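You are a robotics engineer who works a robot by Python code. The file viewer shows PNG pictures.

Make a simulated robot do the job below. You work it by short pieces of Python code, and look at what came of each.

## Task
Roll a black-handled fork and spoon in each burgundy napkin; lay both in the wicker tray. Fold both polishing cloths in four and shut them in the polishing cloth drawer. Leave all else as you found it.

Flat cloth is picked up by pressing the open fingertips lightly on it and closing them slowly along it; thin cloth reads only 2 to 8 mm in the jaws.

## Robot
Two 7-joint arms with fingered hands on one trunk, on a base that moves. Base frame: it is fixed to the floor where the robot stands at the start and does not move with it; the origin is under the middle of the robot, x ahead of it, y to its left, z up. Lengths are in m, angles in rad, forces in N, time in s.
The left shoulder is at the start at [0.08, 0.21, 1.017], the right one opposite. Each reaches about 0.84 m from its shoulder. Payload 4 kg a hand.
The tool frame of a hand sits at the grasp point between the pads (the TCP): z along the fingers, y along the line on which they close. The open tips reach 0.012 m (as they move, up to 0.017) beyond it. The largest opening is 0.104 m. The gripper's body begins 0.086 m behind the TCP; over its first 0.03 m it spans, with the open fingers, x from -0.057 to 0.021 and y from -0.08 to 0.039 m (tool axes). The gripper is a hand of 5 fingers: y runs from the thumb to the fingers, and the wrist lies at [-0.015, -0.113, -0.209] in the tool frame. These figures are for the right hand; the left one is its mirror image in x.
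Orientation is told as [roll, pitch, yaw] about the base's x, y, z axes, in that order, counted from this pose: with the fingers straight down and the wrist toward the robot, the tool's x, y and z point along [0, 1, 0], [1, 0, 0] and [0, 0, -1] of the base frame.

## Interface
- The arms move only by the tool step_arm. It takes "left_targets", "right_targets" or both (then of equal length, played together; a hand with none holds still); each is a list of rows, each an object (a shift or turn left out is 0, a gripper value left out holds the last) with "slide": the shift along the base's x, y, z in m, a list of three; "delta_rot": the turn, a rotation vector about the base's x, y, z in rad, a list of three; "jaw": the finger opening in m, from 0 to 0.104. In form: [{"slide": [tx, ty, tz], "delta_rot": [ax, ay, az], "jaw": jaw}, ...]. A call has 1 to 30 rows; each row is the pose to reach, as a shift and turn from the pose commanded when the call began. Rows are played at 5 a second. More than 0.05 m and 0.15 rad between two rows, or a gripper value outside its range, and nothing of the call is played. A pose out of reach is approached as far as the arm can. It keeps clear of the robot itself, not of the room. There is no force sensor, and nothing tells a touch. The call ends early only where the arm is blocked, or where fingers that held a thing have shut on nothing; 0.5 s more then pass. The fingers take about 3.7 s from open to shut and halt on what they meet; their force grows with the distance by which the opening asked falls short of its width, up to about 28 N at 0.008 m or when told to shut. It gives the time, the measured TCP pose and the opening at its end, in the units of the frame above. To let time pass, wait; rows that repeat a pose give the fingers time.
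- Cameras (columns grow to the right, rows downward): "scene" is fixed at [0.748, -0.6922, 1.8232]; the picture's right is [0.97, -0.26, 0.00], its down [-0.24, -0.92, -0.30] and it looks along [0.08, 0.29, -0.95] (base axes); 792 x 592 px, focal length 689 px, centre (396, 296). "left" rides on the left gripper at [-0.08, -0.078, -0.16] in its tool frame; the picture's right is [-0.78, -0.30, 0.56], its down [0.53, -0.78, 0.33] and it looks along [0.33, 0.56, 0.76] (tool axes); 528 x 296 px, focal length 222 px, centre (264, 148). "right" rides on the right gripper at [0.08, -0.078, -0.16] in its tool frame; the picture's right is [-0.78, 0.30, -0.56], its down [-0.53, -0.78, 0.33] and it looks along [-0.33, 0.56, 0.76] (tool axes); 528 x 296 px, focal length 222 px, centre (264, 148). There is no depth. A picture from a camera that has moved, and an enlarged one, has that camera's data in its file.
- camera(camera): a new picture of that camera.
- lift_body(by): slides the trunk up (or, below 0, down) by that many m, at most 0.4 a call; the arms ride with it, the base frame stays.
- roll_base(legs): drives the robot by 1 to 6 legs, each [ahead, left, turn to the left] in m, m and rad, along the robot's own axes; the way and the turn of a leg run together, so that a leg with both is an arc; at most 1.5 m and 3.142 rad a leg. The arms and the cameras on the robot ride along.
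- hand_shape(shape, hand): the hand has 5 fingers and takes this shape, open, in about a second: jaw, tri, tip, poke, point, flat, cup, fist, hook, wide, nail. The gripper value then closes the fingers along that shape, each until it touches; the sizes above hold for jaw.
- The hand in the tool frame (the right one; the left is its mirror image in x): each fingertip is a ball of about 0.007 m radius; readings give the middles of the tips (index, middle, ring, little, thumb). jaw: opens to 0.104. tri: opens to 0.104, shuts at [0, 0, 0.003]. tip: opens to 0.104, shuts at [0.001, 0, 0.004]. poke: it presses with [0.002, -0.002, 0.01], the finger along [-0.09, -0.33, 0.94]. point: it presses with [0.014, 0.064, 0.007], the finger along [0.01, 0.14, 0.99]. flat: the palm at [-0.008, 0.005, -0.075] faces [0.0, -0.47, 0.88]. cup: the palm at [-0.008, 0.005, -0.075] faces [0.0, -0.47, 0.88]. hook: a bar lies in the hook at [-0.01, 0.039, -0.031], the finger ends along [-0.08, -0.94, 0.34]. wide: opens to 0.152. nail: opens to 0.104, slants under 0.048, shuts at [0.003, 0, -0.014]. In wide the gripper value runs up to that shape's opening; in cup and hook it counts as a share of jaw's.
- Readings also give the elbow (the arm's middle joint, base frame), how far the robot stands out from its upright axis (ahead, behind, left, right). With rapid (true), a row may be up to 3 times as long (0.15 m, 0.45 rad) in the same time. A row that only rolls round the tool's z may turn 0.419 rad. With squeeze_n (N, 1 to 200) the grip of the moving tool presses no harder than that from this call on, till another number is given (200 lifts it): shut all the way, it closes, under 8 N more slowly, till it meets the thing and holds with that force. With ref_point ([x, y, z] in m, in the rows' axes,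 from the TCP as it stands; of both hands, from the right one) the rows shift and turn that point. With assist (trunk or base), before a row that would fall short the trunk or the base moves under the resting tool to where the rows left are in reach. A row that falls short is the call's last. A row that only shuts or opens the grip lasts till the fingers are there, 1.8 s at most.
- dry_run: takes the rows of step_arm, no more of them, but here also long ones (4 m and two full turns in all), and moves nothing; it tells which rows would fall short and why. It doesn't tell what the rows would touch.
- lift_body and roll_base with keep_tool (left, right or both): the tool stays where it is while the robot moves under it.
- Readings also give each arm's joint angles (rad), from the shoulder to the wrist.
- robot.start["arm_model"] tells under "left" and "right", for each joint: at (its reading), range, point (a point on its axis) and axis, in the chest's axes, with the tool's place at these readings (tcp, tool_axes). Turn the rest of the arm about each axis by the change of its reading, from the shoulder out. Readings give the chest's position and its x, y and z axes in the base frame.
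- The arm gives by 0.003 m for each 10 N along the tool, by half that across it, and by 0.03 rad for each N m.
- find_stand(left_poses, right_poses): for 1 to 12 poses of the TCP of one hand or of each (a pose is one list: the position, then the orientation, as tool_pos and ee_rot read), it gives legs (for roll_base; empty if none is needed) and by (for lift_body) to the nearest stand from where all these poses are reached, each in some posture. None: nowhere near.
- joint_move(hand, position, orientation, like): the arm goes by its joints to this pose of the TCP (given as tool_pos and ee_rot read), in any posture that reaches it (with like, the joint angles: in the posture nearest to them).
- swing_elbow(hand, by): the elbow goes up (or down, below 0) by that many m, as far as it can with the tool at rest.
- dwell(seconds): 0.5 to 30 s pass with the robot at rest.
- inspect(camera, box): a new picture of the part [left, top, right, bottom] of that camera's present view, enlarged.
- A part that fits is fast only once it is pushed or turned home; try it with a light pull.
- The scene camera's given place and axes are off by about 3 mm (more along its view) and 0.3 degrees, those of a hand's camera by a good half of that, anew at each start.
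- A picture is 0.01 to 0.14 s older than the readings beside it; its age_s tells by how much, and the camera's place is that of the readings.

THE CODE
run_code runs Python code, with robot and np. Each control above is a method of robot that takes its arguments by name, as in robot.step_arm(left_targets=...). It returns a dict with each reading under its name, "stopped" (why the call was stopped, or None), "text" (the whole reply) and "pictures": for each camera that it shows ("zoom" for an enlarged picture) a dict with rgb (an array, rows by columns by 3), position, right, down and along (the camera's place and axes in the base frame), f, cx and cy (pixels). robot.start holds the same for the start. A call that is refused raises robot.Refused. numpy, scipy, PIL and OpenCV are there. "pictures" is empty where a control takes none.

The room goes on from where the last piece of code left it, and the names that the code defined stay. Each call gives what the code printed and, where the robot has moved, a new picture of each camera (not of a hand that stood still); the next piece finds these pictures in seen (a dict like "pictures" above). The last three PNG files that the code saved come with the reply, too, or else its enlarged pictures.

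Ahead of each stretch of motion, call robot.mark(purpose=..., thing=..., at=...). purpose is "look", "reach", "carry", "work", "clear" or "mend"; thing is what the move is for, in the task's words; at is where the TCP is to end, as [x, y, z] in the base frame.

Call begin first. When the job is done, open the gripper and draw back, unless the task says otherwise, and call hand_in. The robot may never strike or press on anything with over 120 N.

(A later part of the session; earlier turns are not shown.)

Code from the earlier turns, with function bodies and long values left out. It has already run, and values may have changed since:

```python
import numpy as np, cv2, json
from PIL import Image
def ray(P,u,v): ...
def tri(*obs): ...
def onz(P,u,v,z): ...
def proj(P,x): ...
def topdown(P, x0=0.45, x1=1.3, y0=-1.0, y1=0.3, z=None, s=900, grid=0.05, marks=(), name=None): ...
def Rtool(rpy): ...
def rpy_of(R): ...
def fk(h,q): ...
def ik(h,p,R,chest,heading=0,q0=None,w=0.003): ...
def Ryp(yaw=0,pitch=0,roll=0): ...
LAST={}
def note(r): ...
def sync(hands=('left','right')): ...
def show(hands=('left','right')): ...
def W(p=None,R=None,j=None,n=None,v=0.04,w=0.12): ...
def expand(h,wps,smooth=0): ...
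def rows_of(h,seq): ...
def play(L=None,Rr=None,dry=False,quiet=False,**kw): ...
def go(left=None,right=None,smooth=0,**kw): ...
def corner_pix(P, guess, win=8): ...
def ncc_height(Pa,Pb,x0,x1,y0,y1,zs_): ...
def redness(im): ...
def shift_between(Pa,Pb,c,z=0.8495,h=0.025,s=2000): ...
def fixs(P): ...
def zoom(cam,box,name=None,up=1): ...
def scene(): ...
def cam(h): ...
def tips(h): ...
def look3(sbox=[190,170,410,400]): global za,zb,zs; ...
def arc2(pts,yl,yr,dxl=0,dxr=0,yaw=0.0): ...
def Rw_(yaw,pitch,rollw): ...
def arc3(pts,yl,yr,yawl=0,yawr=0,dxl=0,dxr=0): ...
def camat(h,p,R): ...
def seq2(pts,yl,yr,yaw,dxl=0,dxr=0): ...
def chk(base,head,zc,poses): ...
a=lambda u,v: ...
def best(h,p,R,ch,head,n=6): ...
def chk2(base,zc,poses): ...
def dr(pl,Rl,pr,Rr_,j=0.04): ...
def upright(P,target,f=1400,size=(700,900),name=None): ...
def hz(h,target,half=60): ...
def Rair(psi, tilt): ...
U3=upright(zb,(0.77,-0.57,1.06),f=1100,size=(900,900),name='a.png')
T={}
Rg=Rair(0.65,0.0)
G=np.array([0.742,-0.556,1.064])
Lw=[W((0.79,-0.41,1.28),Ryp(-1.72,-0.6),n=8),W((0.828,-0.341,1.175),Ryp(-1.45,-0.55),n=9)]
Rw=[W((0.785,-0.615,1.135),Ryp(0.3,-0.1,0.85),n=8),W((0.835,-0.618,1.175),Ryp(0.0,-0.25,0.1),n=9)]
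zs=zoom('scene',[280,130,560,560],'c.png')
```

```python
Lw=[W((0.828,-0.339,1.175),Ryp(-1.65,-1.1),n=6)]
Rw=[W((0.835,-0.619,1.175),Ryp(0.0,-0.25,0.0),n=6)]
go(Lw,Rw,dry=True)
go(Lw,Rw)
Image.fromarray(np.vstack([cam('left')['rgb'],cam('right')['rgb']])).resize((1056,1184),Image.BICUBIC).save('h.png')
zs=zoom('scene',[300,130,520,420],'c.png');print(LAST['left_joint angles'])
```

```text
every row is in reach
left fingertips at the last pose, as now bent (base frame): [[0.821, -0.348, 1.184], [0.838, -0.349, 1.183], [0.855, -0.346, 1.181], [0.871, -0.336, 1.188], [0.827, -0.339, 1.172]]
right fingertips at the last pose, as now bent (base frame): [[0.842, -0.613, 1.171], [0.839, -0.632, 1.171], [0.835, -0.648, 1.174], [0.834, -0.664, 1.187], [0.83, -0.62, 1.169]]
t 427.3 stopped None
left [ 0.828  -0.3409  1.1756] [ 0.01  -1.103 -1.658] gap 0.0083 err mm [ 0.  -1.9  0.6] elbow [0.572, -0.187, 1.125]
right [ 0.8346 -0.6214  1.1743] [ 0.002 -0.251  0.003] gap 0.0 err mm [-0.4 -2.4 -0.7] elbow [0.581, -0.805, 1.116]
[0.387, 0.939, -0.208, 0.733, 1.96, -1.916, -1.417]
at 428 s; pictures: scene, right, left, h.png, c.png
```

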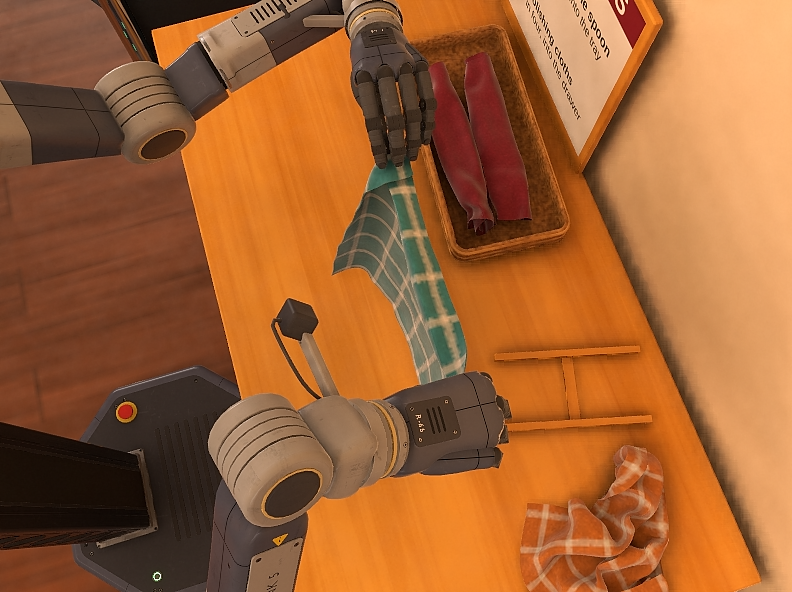

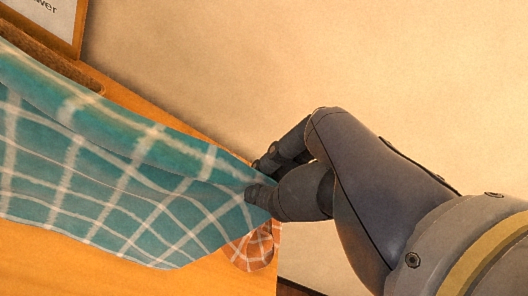

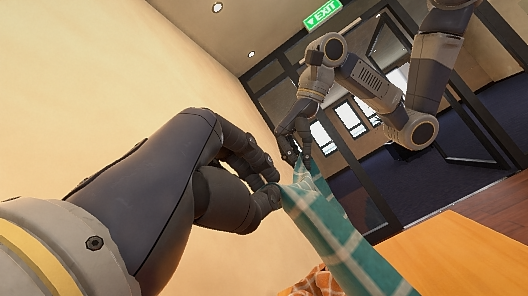

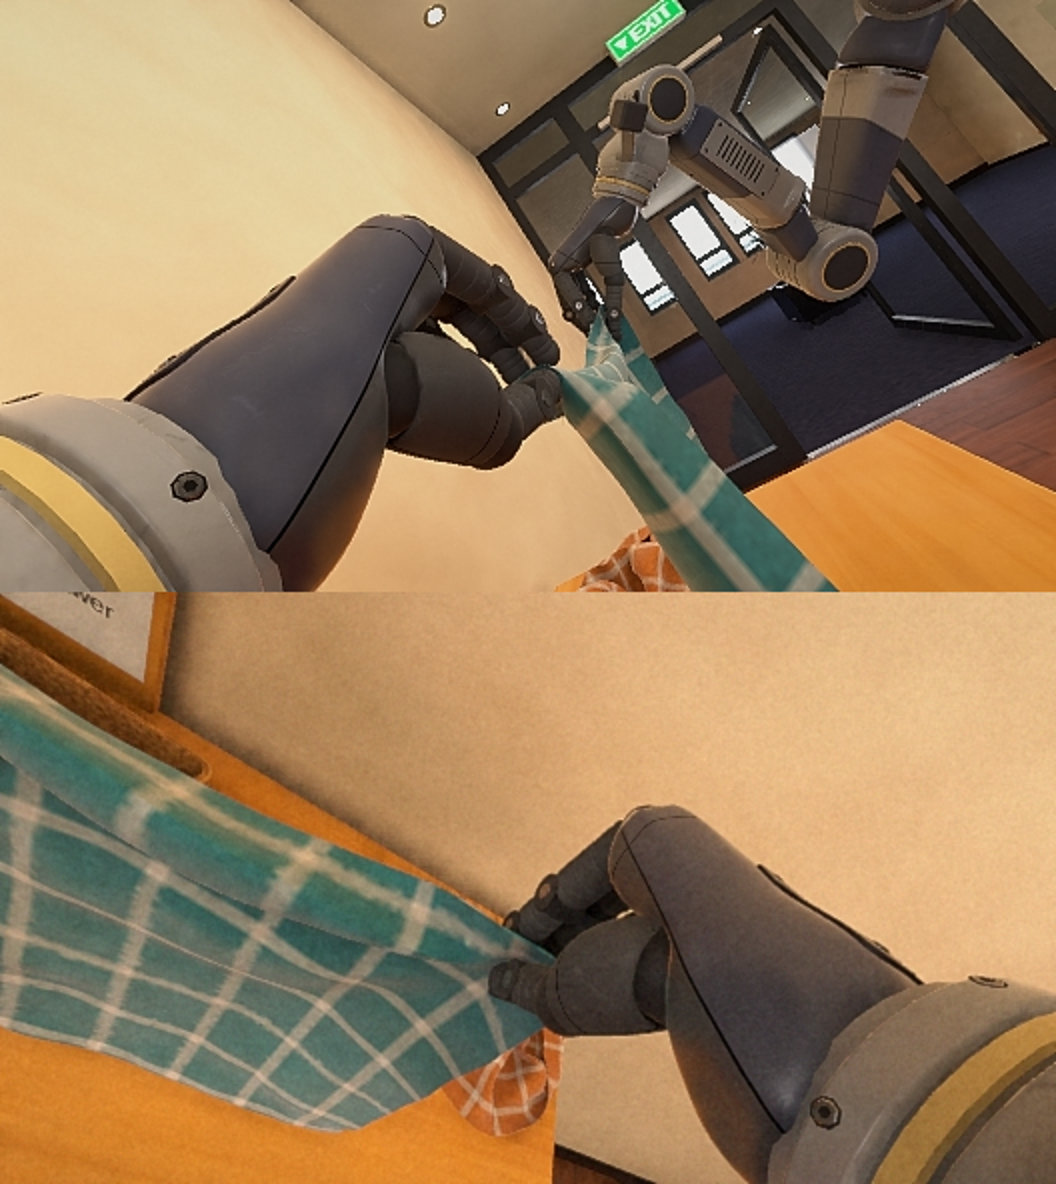

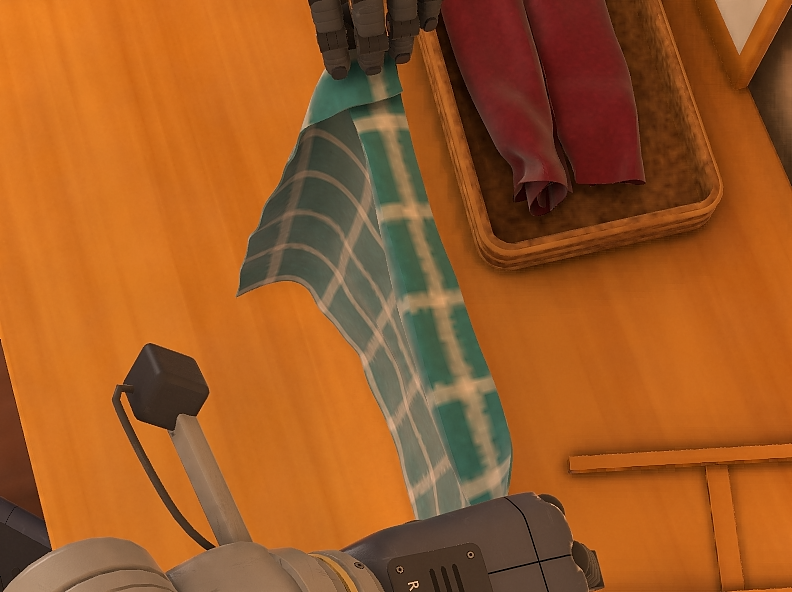

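```python
robot.mark(purpose="work",thing="green polishing cloth: lay its lower half flat",at=[0.655,-0.71,1.0])
PL=[(0.828,-0.339,1.172,-0.75,3),(0.826,-0.345,1.16,-0.5,2),(0.82,-0.37,1.135,-0.42,1),(0.81,-0.397,1.113,-0.36,1),(0.793,-0.417,1.094,-0.32,1),(0.768,-0.428,1.076,-0.3,1),(0.738,-0.432,1.058,-0.3,1),(0.706,-0.432,1.039,-0.3,1),(0.675,-0.432,1.02,-0.3,1),(0.652,-0.432,1.003,-0.3,1)]
PR=[(0.835,-0.619,1.175,-0.25,3),(0.833,-0.625,1.172,-0.25,2),(0.827,-0.648,1.16,-0.25,1),(0.817,-0.674,1.143,-0.25,1),(0.80,-0.695,1.122,-0.25,1),(0.775,-0.707,1.097,-0.25,1),(0.745,-0.712,1.071,-0.25,1),(0.713,-0.713,1.046,-0.25,1),(0.682,-0.713,1.022,-0.25,1),(0.659,-0.713,1.003,-0.25,1)]
Lw=[W((x,y,z),Ryp(-1.55,p),n=n) for x,y,z,p,n in PL];Rw=[W((x,y,z),Ryp(0,p),n=n) for x,y,z,p,n in PR]
go(Lw,Rw,dry=True)
go(Lw,Rw)
Image.fromarray(np.vstack([cam('left')['rgb'],cam('right')['rgb']])).resize((1056,1184),Image.BICUBIC).save('h.png')
zs=zoom('scene',[220,260,540,592],'c.png')
```

```text
every row is in reach
left fingertips at the last pose, as now bent (base frame): [[0.646, -0.444, 1.003], [0.663, -0.444, 1.004], [0.679, -0.439, 1.005], [0.695, -0.437, 1.018], [0.651, -0.43, 1.002]]
right fingertips at the last pose, as now bent (base frame): [[0.666, -0.707, 0.999], [0.663, -0.726, 0.999], [0.659, -0.742, 1.002], [0.658, -0.758, 1.015], [0.654, -0.714, 0.997]]
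t 432.1 stopped None
left [ 0.6526 -0.4344  1.0038] [ 0.003 -0.3   -1.553] gap 0.0083 err mm [ 0.6 -2.4  0.8] elbow [0.4, -0.24, 1.024]
right [ 0.6593 -0.7156  1.0027] [ 0.002 -0.253  0.003] gap 0.0 err mm [ 0.3 -2.6 -0.3] elbow [0.228, -0.648, 1.067]
at 433 s; pictures: scene, right, left, h.png, c.png
```

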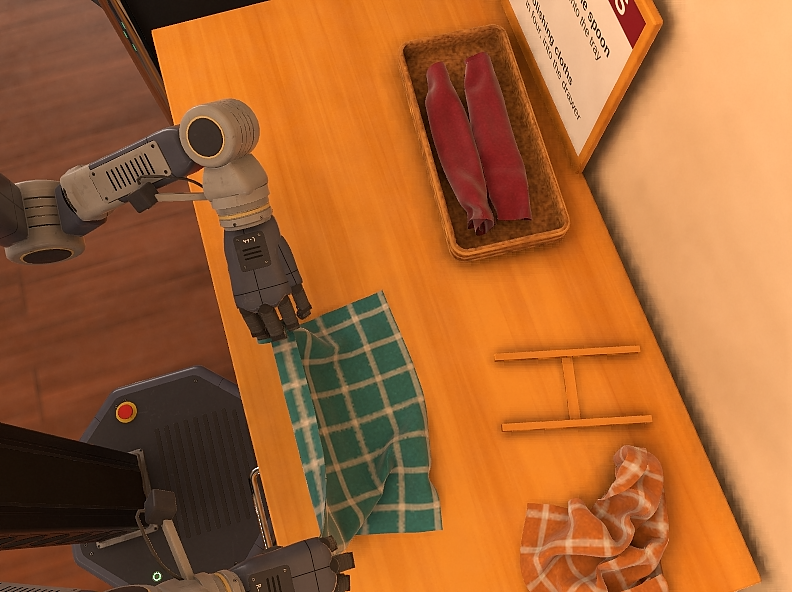

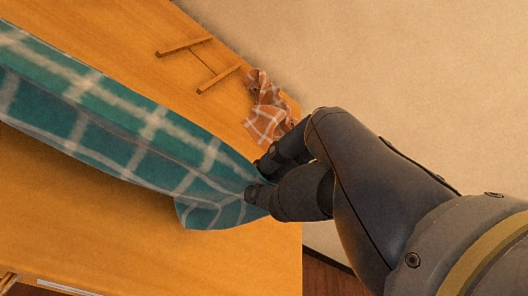

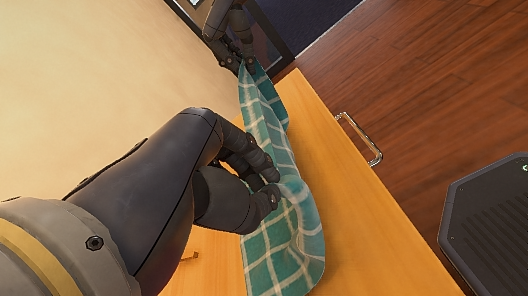

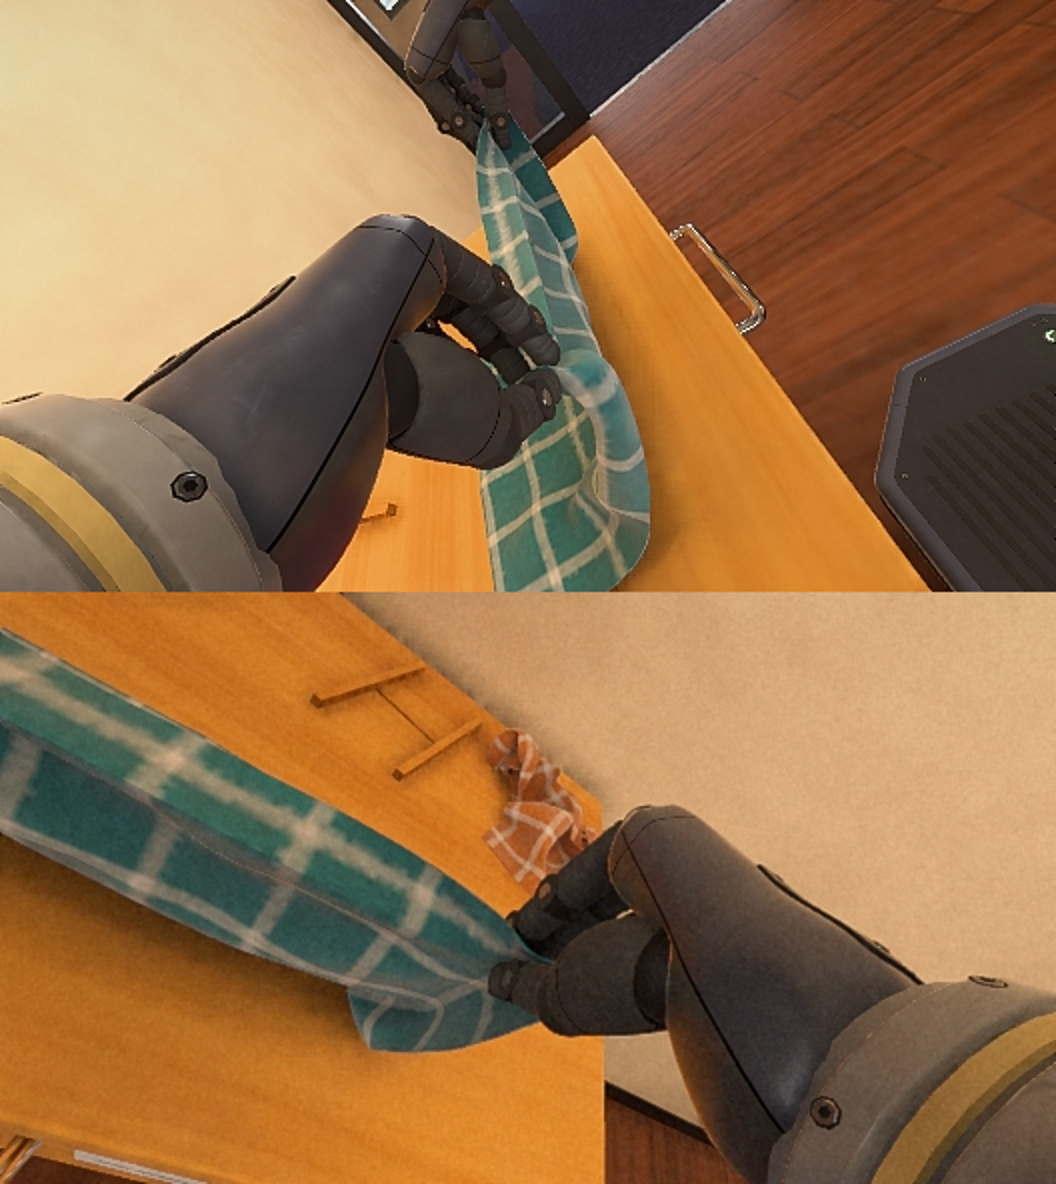

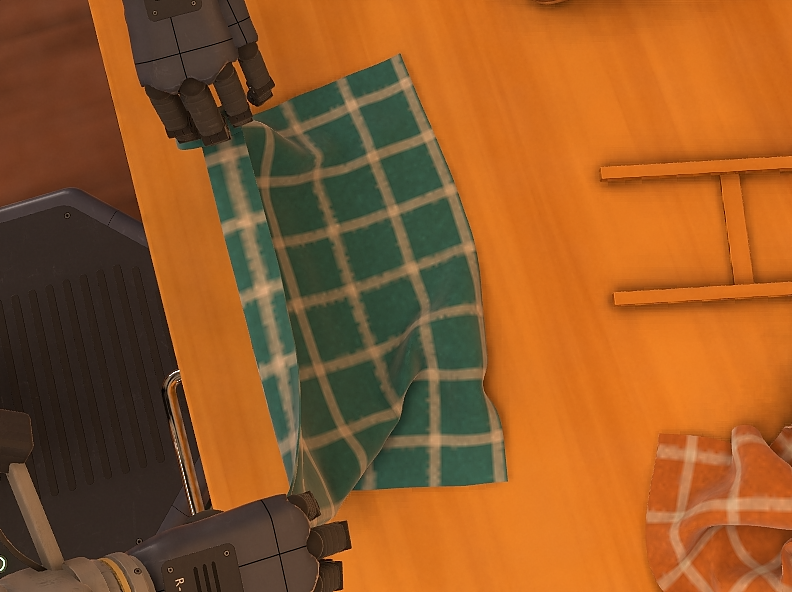

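```python
topdown(zs,0.58,0.92,-0.80,-0.32,z=0.852,s=2000,name='u.png');
print(onz(zs,400,54,0.852),onz(zs,508,481,0.852))
```

```text
[ 0.80988153 -0.37966247  0.852     ] [ 0.80429838 -0.72556784  0.852     ]
at 433 s; pictures: u.png
```

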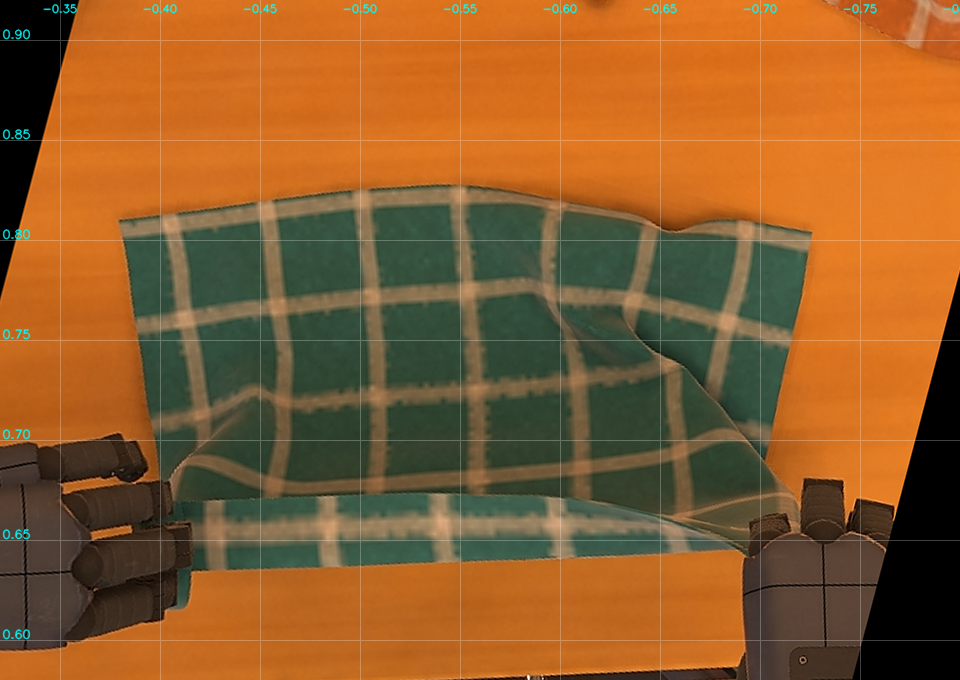

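```python
robot.mark(purpose="mend",thing="green polishing cloth: take the pleat out",at=[0.655,-0.70,1.0])
PL=[(0.68,-0.428,1.027),(0.71,-0.425,1.051),(0.738,-0.423,1.073),(0.758,-0.422,1.088),(0.763,-0.422,1.093),(0.758,-0.422,1.088),(0.742,-0.421,1.076),(0.72,-0.42,1.06),(0.695,-0.419,1.04),(0.67,-0.418,1.02),(0.648,-0.418,1.0)]
PR=[(0.69,-0.708,1.035),(0.724,-0.703,1.07),(0.758,-0.699,1.105),(0.788,-0.697,1.135),(0.802,-0.696,1.15),(0.795,-0.697,1.135),(0.772,-0.698,1.11),(0.743,-0.699,1.082),(0.712,-0.699,1.053),(0.682,-0.699,1.025),(0.656,-0.699,1.0)]
Lw=[W(p,n=1) for p in PL];Rw=[W(p,n=1) for p in PR]
go(Lw,Rw,dry=True)
go(Lw,Rw)
zs=zoom('scene',[220,260,540,592],'c.png');topdown(zs,0.58,0.92,-0.80,-0.32,z=0.852,s=2000,name='u.png');
Image.fromarray(np.vstack([cam('left')['rgb'],cam('right')['rgb']])).resize((1056,1184),Image.BICUBIC).save('h.png')
```

```text
every row is in reach
left fingertips at the last pose, as now bent (base frame): [[0.642, -0.431, 1.001], [0.659, -0.43, 1.001], [0.675, -0.425, 1.002], [0.691, -0.423, 1.015], [0.647, -0.416, 0.999]]
right fingertips at the last pose, as now bent (base frame): [[0.663, -0.693, 0.996], [0.66, -0.712, 0.996], [0.656, -0.728, 0.999], [0.655, -0.744, 1.012], [0.651, -0.7, 0.994]]
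t 435.9 stopped None
left [ 0.6481 -0.4207  1.0012] [ 0.003 -0.3   -1.553] gap 0.0083 err mm [ 0.1 -2.7  1.2] elbow [0.395, -0.241, 1.022]
right [ 0.6556 -0.701   1.0002] [ 0.002 -0.251  0.003] gap 0.0 err mm [-0.4 -2.   0.2] elbow [0.217, -0.651, 1.072]
at 436 s; pictures: scene, right, left, c.png, u.png, h.png
```

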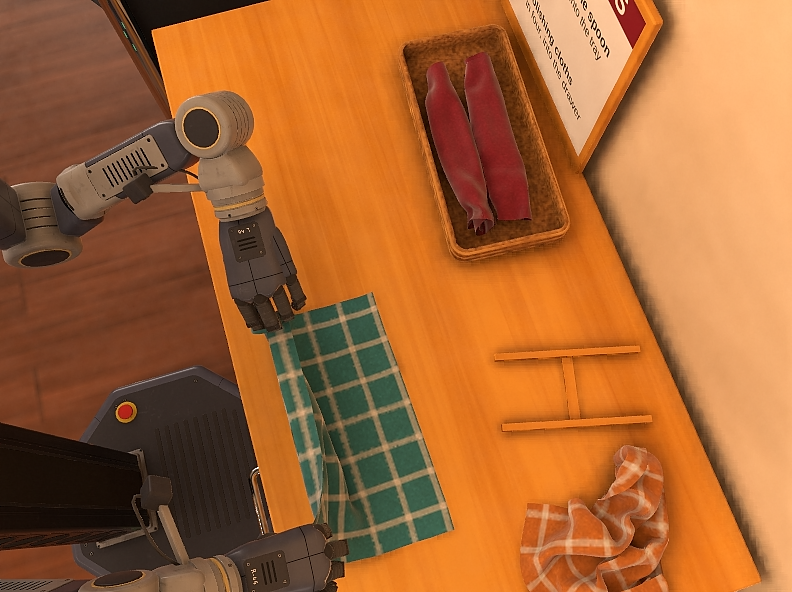

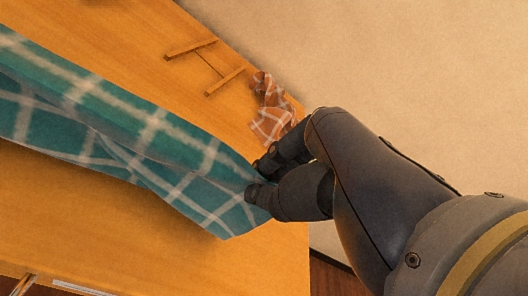

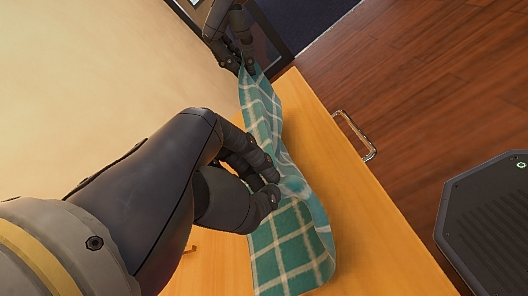

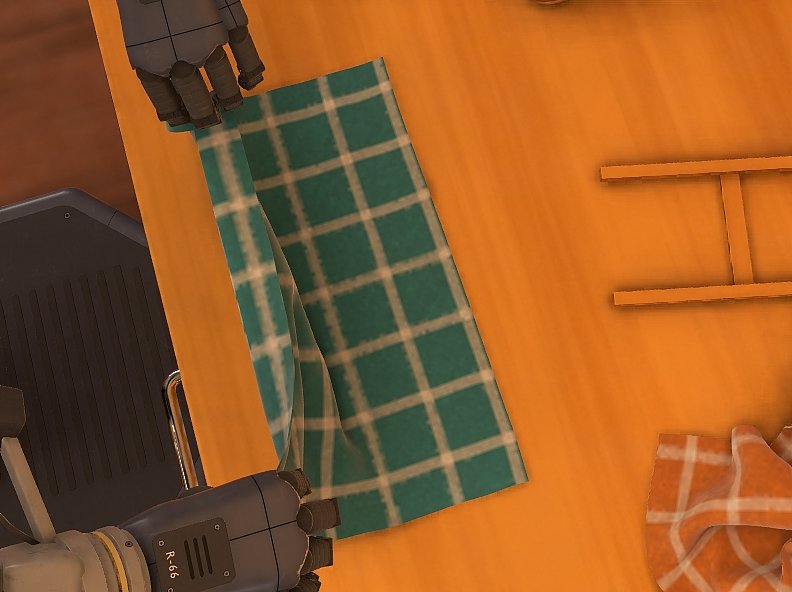

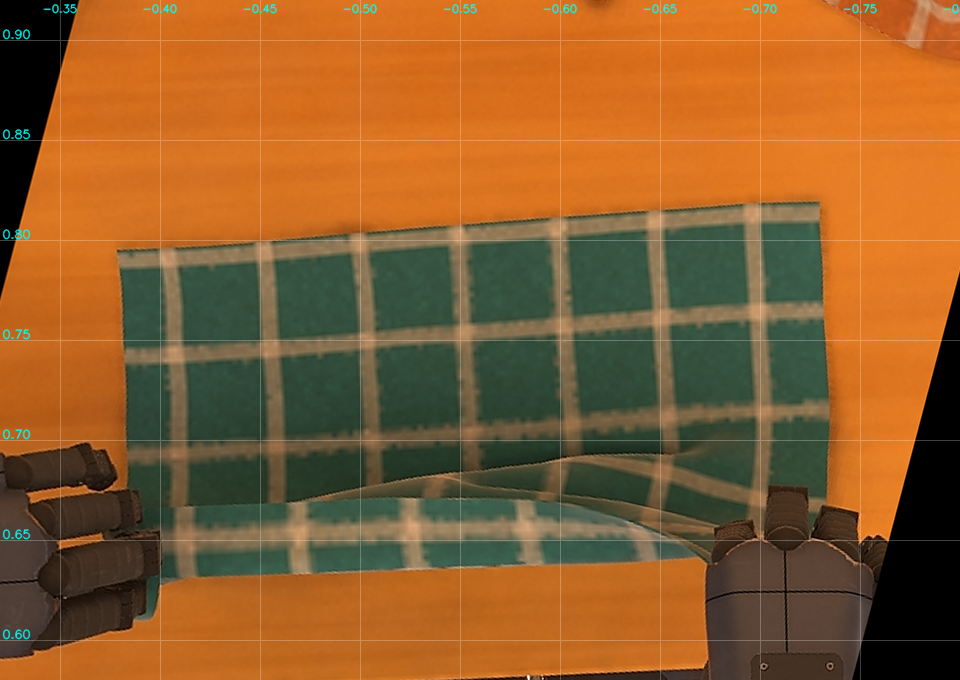

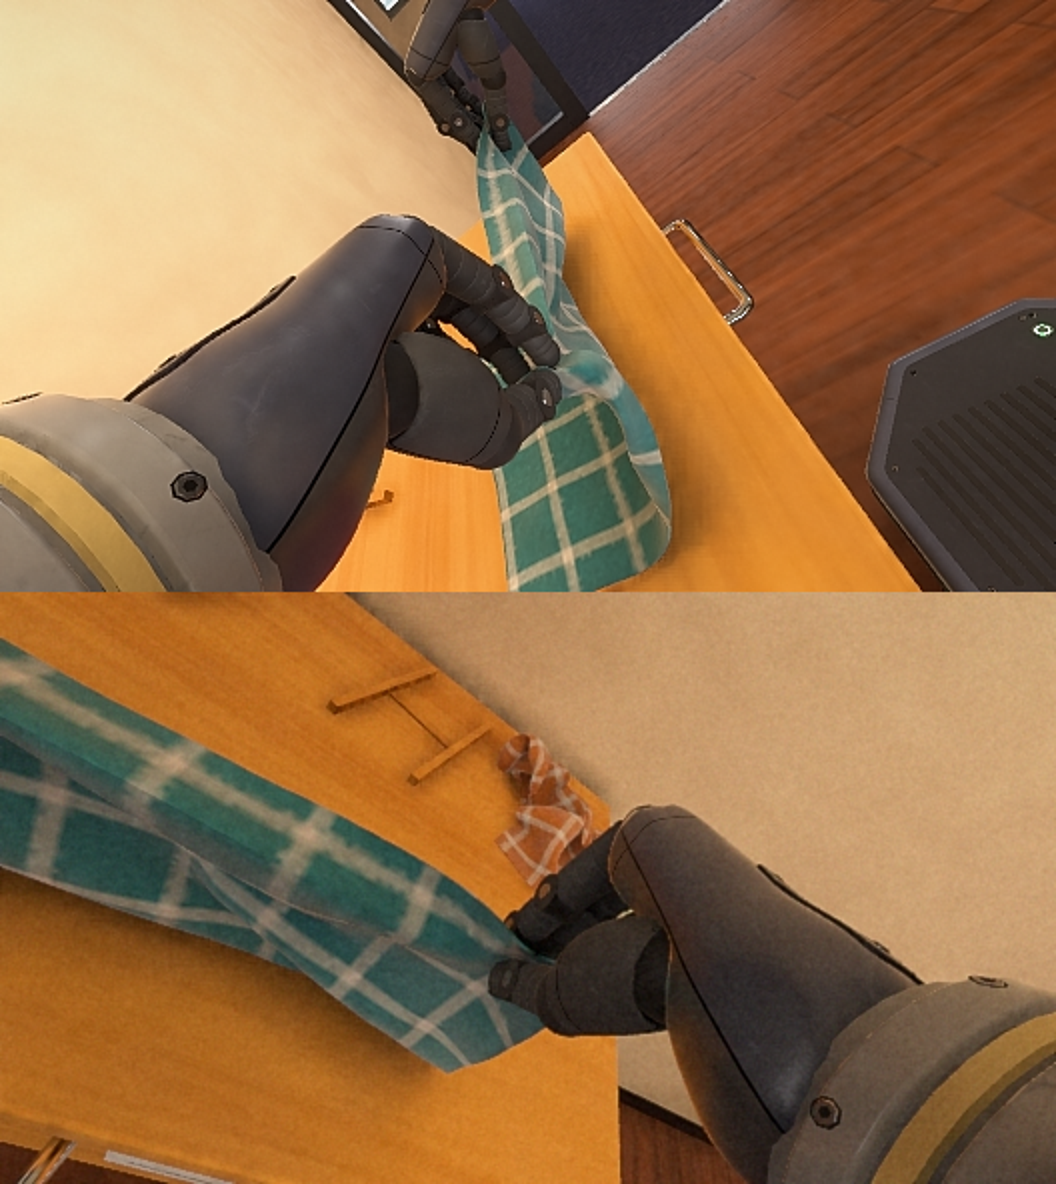

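```python
robot.mark(purpose="work",thing="green polishing cloth: first fold",at=[0.79,-0.70,0.873])
P=[(0.672,0.996,-0.14),(0.70,0.984,-0.02),(0.725,0.965,0.1),(0.746,0.942,0.22),(0.76,0.917,0.33),(0.768,0.893,0.43),(0.77,0.874,0.5)]
n=len(P)
Lw=[W((x,-0.4185,z-0.002*(i==n-1)),Ryp(-1.53,-0.3-0.1*i/(n-1)),n=1) for i,(x,z,p) in enumerate(P)]
Rw=[W((x+0.011+0.009*i/(n-1),-0.699,z),Ryp(0.06*i/(n-1),p),n=1) for i,(x,z,p) in enumerate(P)]
go(Lw,Rw,dry=True)
go(Lw,Rw)
zs=zoom('scene',[220,260,540,592],'c.png');topdown(zs,0.58,0.92,-0.80,-0.32,z=0.854,s=2000,name='u.png');
Image.fromarray(np.vstack([cam('left')['rgb'],cam('right')['rgb']])).resize((1056,1184),Image.BICUBIC).save('h.png')
```

```text
every row is in reach
left fingertips at the last pose, as now bent (base frame): [[0.764, -0.431, 0.874], [0.781, -0.43, 0.874], [0.797, -0.425, 0.875], [0.813, -0.421, 0.888], [0.769, -0.417, 0.87]]
right fingertips at the last pose, as now bent (base frame): [[0.792, -0.693, 0.866], [0.791, -0.712, 0.869], [0.791, -0.728, 0.873], [0.8, -0.744, 0.883], [0.783, -0.701, 0.873]]
t 437.8 stopped None
left [ 0.77   -0.4206  0.8729] [-0.004 -0.403 -1.529] gap 0.0083 err mm [ 0.  -2.1  0.9] elbow [0.476, -0.213, 1.049]
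right [ 0.7893 -0.7007  0.8734] [0.005 0.501 0.063] gap 0.0 err mm [-0.7 -1.7 -0.6] elbow [0.497, -0.74, 1.042]
at 438 s; pictures: scene, right, left, c.png, u.png, h.png
```

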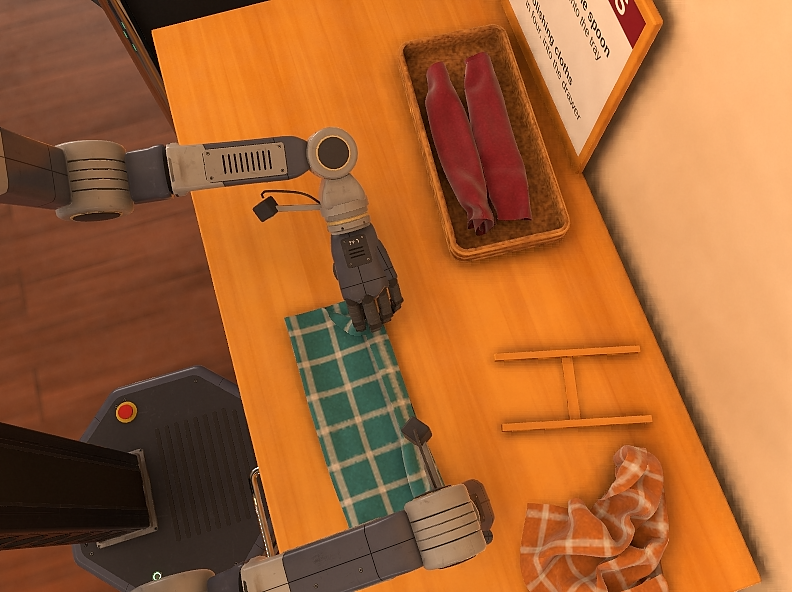

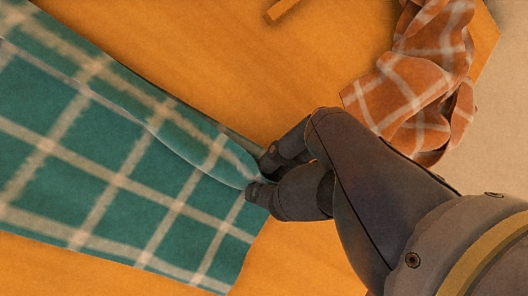

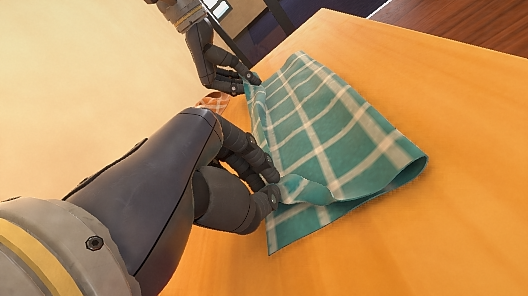

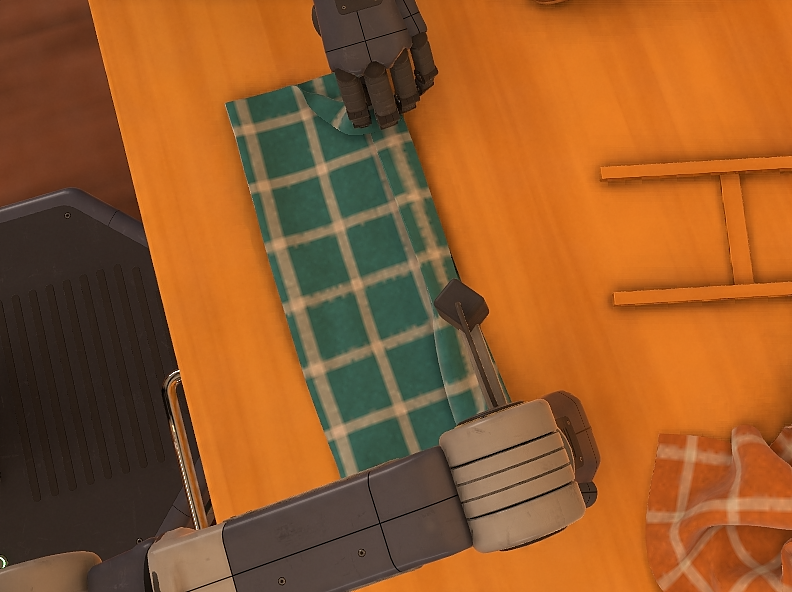

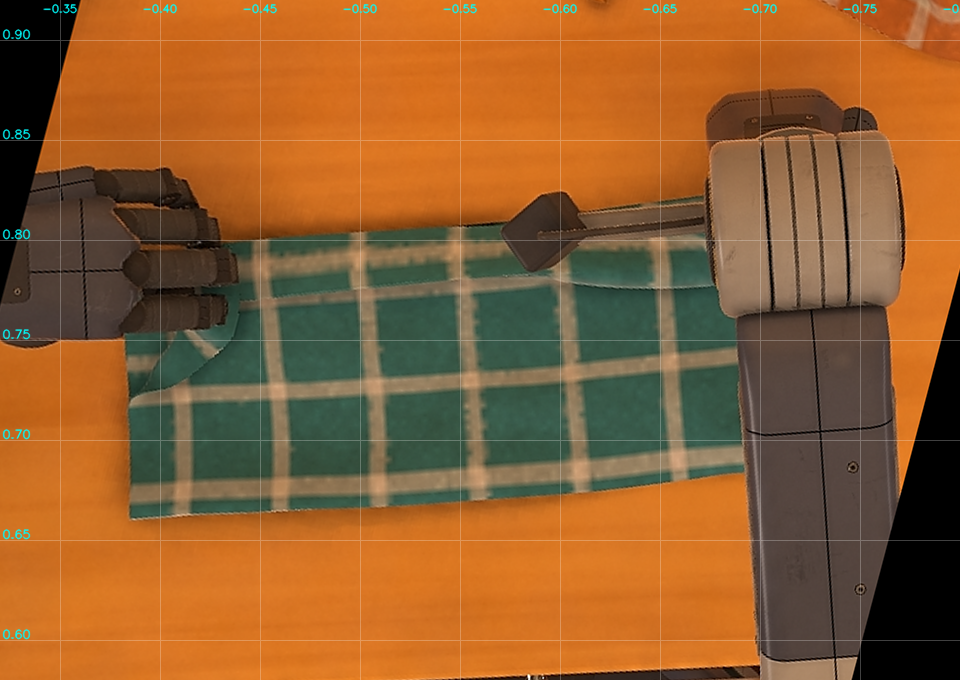

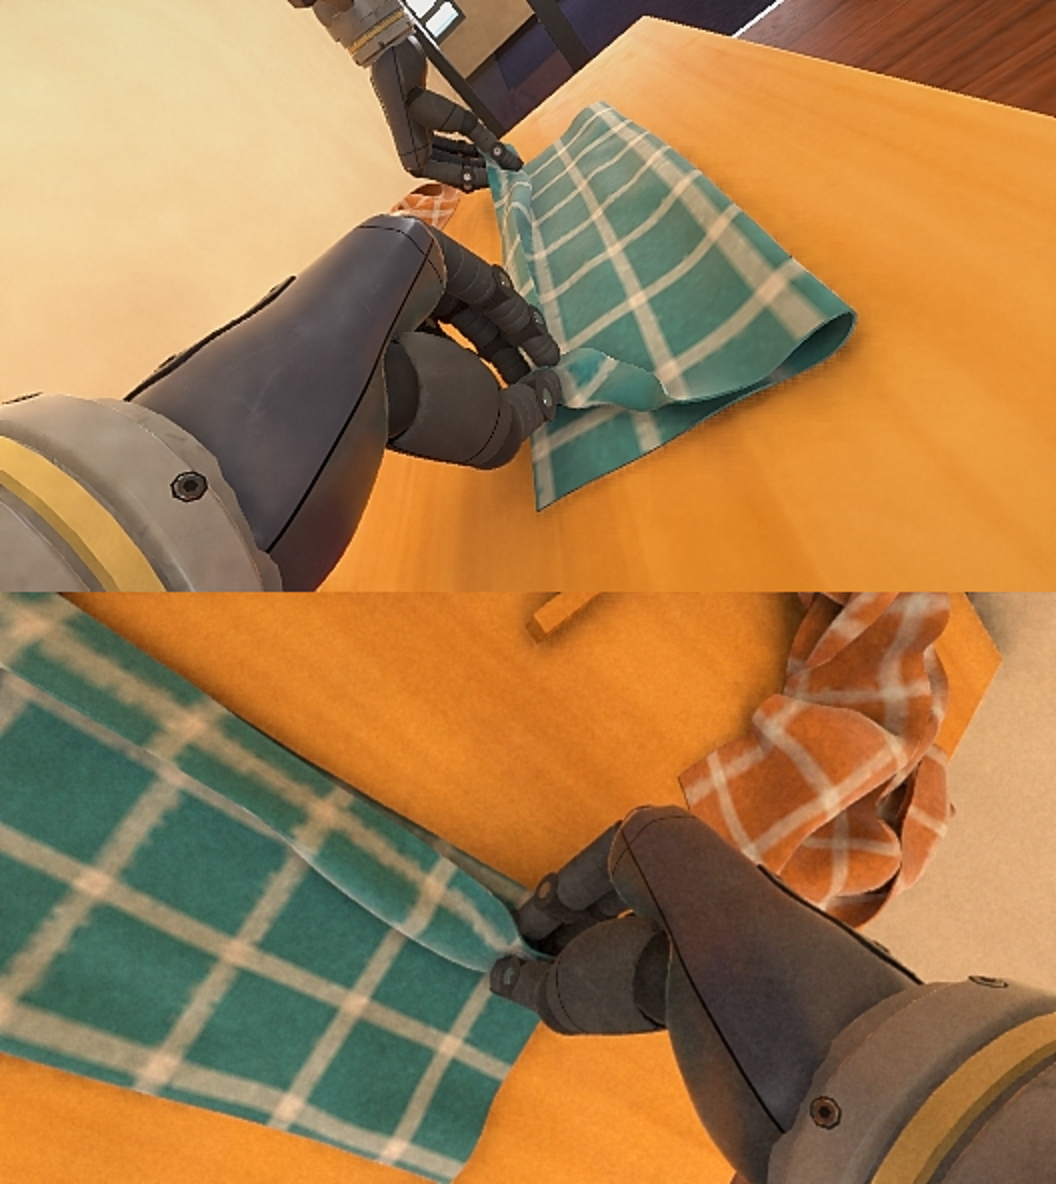

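```python
robot.mark(purpose="mend",thing="green polishing cloth: even out the first fold",at=[0.782,-0.70,0.874])
P=[(0.748,0.90,0.4),(0.72,0.93,0.28),(0.69,0.96,0.15),(0.66,0.985,0.03),(0.636,0.992,-0.03),(0.652,0.988,0.03),(0.68,0.969,0.14),(0.708,0.943,0.25),(0.732,0.916,0.35),(0.75,0.892,0.44),(0.762,0.874,0.5)]
n=len(P)
Lw=[W((x,-0.4185,z-0.002*(i==n-1)),Ryp(-1.53,-0.4),n=1) for i,(x,z,p) in enumerate(P)]
Rw=[W((x+0.02,-0.699,z),Ryp(0.06,p),n=1) for i,(x,z,p) in enumerate(P)]
go(Lw,Rw)
zs=zoom('scene',[220,260,540,592],None);topdown(zs,0.58,0.92,-0.80,-0.32,z=0.854,s=2000,name='u.png');
Image.fromarray(np.vstack([cam('left')['rgb'],cam('right')['rgb']])).resize((1056,1184),Image.BICUBIC).save('h.png')
```

```text
t 441.5 stopped None
left [ 0.7627 -0.4207  0.8722] [-0.003 -0.402 -1.529] gap 0.0083 err mm [ 0.7 -2.2  0.2] elbow [0.469, -0.212, 1.046]
right [ 0.7824 -0.701   0.8731] [0.003 0.497 0.063] gap 0.0 err mm [ 0.4 -2.  -0.9] elbow [0.49, -0.744, 1.04]
at 442 s; pictures: scene, right, left, u.png, h.png
```

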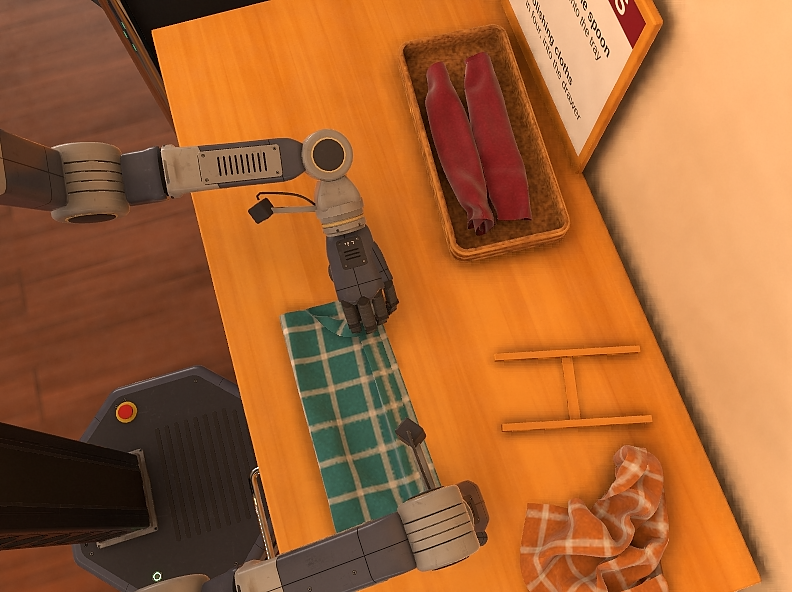

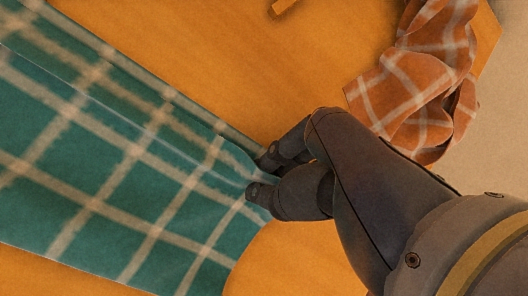

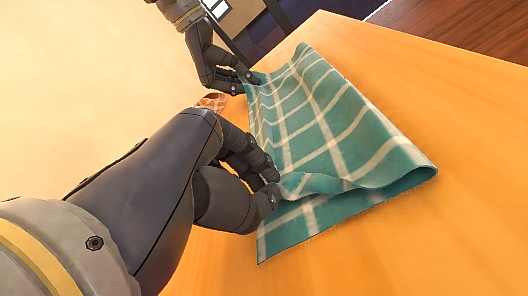

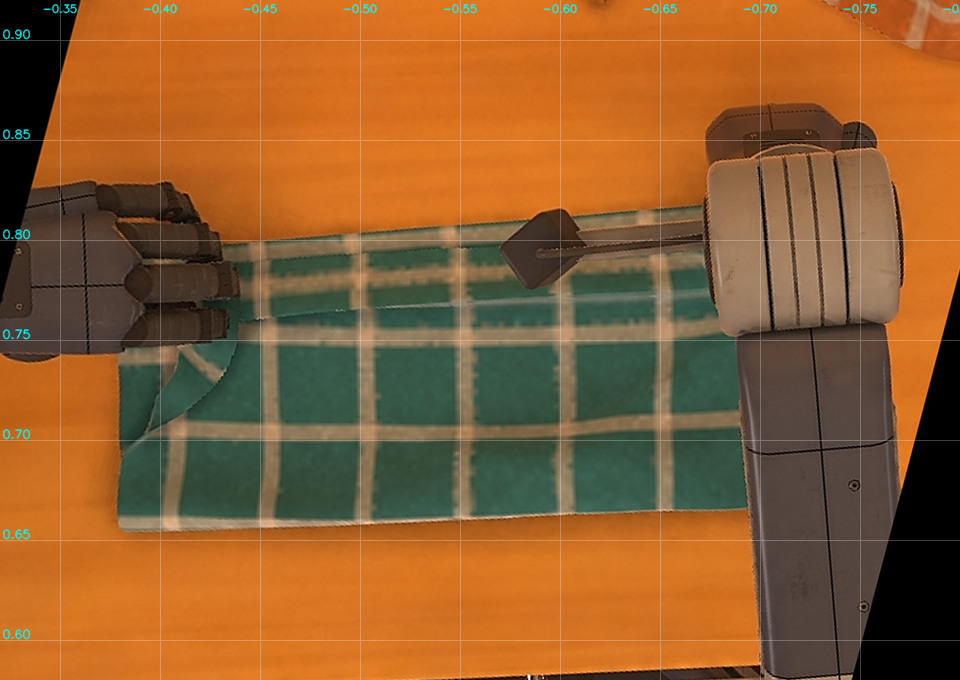

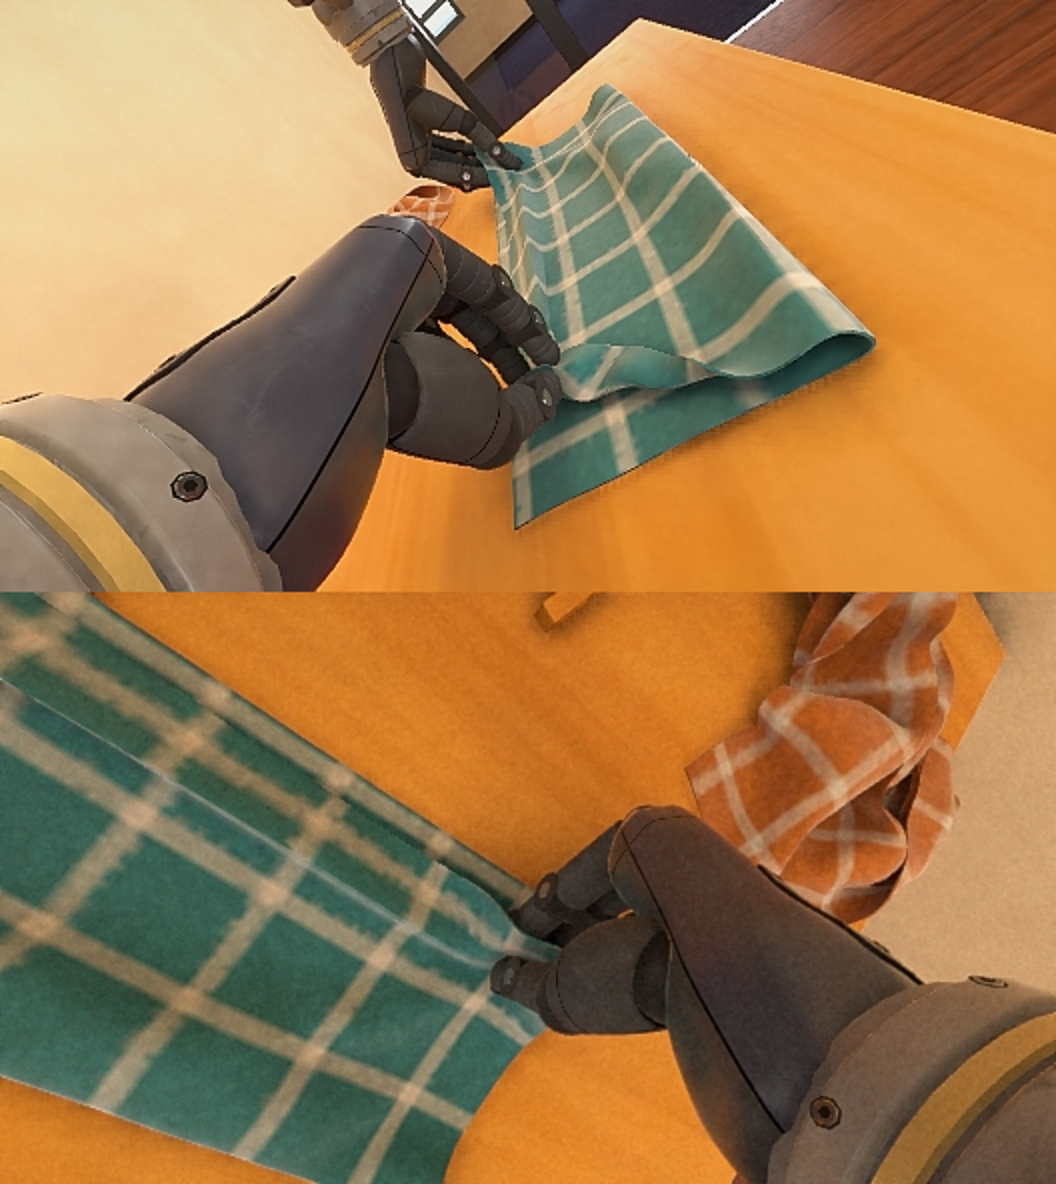

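```python
robot.mark(purpose="clear",thing="green polishing cloth",at=[0.80,-0.72,0.97])
Lw=[W((0.774,-0.4175,0.871),n=1),W((0.775,-0.412,0.872),None,0.022,n=4),W((0.776,-0.39,0.869),Ryp(-1.53,-0.33),n=1),W((0.777,-0.365,0.869),Ryp(-1.53,-0.27),n=1),W((0.777,-0.345,0.88),Ryp(-1.53,-0.2),n=1),W((0.777,-0.33,0.915),Ryp(-1.55,-0.12),0.03,n=1),W((0.777,-0.315,0.95),Ryp(-1.57,-0.05),0.036,n=1),W((0.777,-0.30,0.975),Ryp(-1.6,0),0.04,n=1)]
Rw=[W((0.792,-0.699,0.873),n=1),W((0.795,-0.699,0.875),Ryp(0.06,0.46),0.02,n=4),W((0.815,-0.70,0.873),Ryp(0.06,0.36),n=1),W((0.835,-0.70,0.875),Ryp(0.06,0.25),n=1),W((0.835,-0.70,0.905),Ryp(0.04,0.14),n=1),W((0.82,-0.71,0.94),Ryp(0,0.05),0.03,n=1),W((0.795,-0.735,0.965),Ryp(0,0),0.036,n=1),W((0.765,-0.765,0.98),Ryp(0,0),0.04,n=1)]
go(Lw,Rw,dry=True)
go(Lw,Rw)
zs=zoom('scene',[220,260,540,592],'c.png');topdown(zs,0.58,0.92,-0.80,-0.32,z=0.854,s=2000,name='u.png');
Image.fromarray(np.vstack([cam('left')['rgb'],cam('right')['rgb']])).resize((1056,1184),Image.BICUBIC).save('h.png')
```

```text
every row is in reach
left fingertips at the last pose, as now bent (base frame): [[0.771, -0.312, 0.972], [0.788, -0.312, 0.972], [0.804, -0.309, 0.975], [0.82, -0.311, 0.988], [0.776, -0.298, 0.974]]
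right fingertips at the last pose, as now bent (base frame): [[0.772, -0.759, 0.975], [0.768, -0.778, 0.976], [0.765, -0.794, 0.979], [0.767, -0.81, 0.992], [0.761, -0.766, 0.977]]
t 444.9 stopped None
left [ 0.7767 -0.3019  0.9749] [ 0.005 -0.003 -1.602] gap 0.0394 err mm [-0.3 -1.9 -0.1] elbow [0.508, -0.156, 1.089]
right [ 0.7646 -0.767   0.9798] [ 0.    -0.002 -0.002] gap 0.0382 err mm [-0.4 -2.  -0.2] elbow [0.407, -0.7249, 1.019]
at 445 s; pictures: scene, right, left, c.png, u.png, h.png
```

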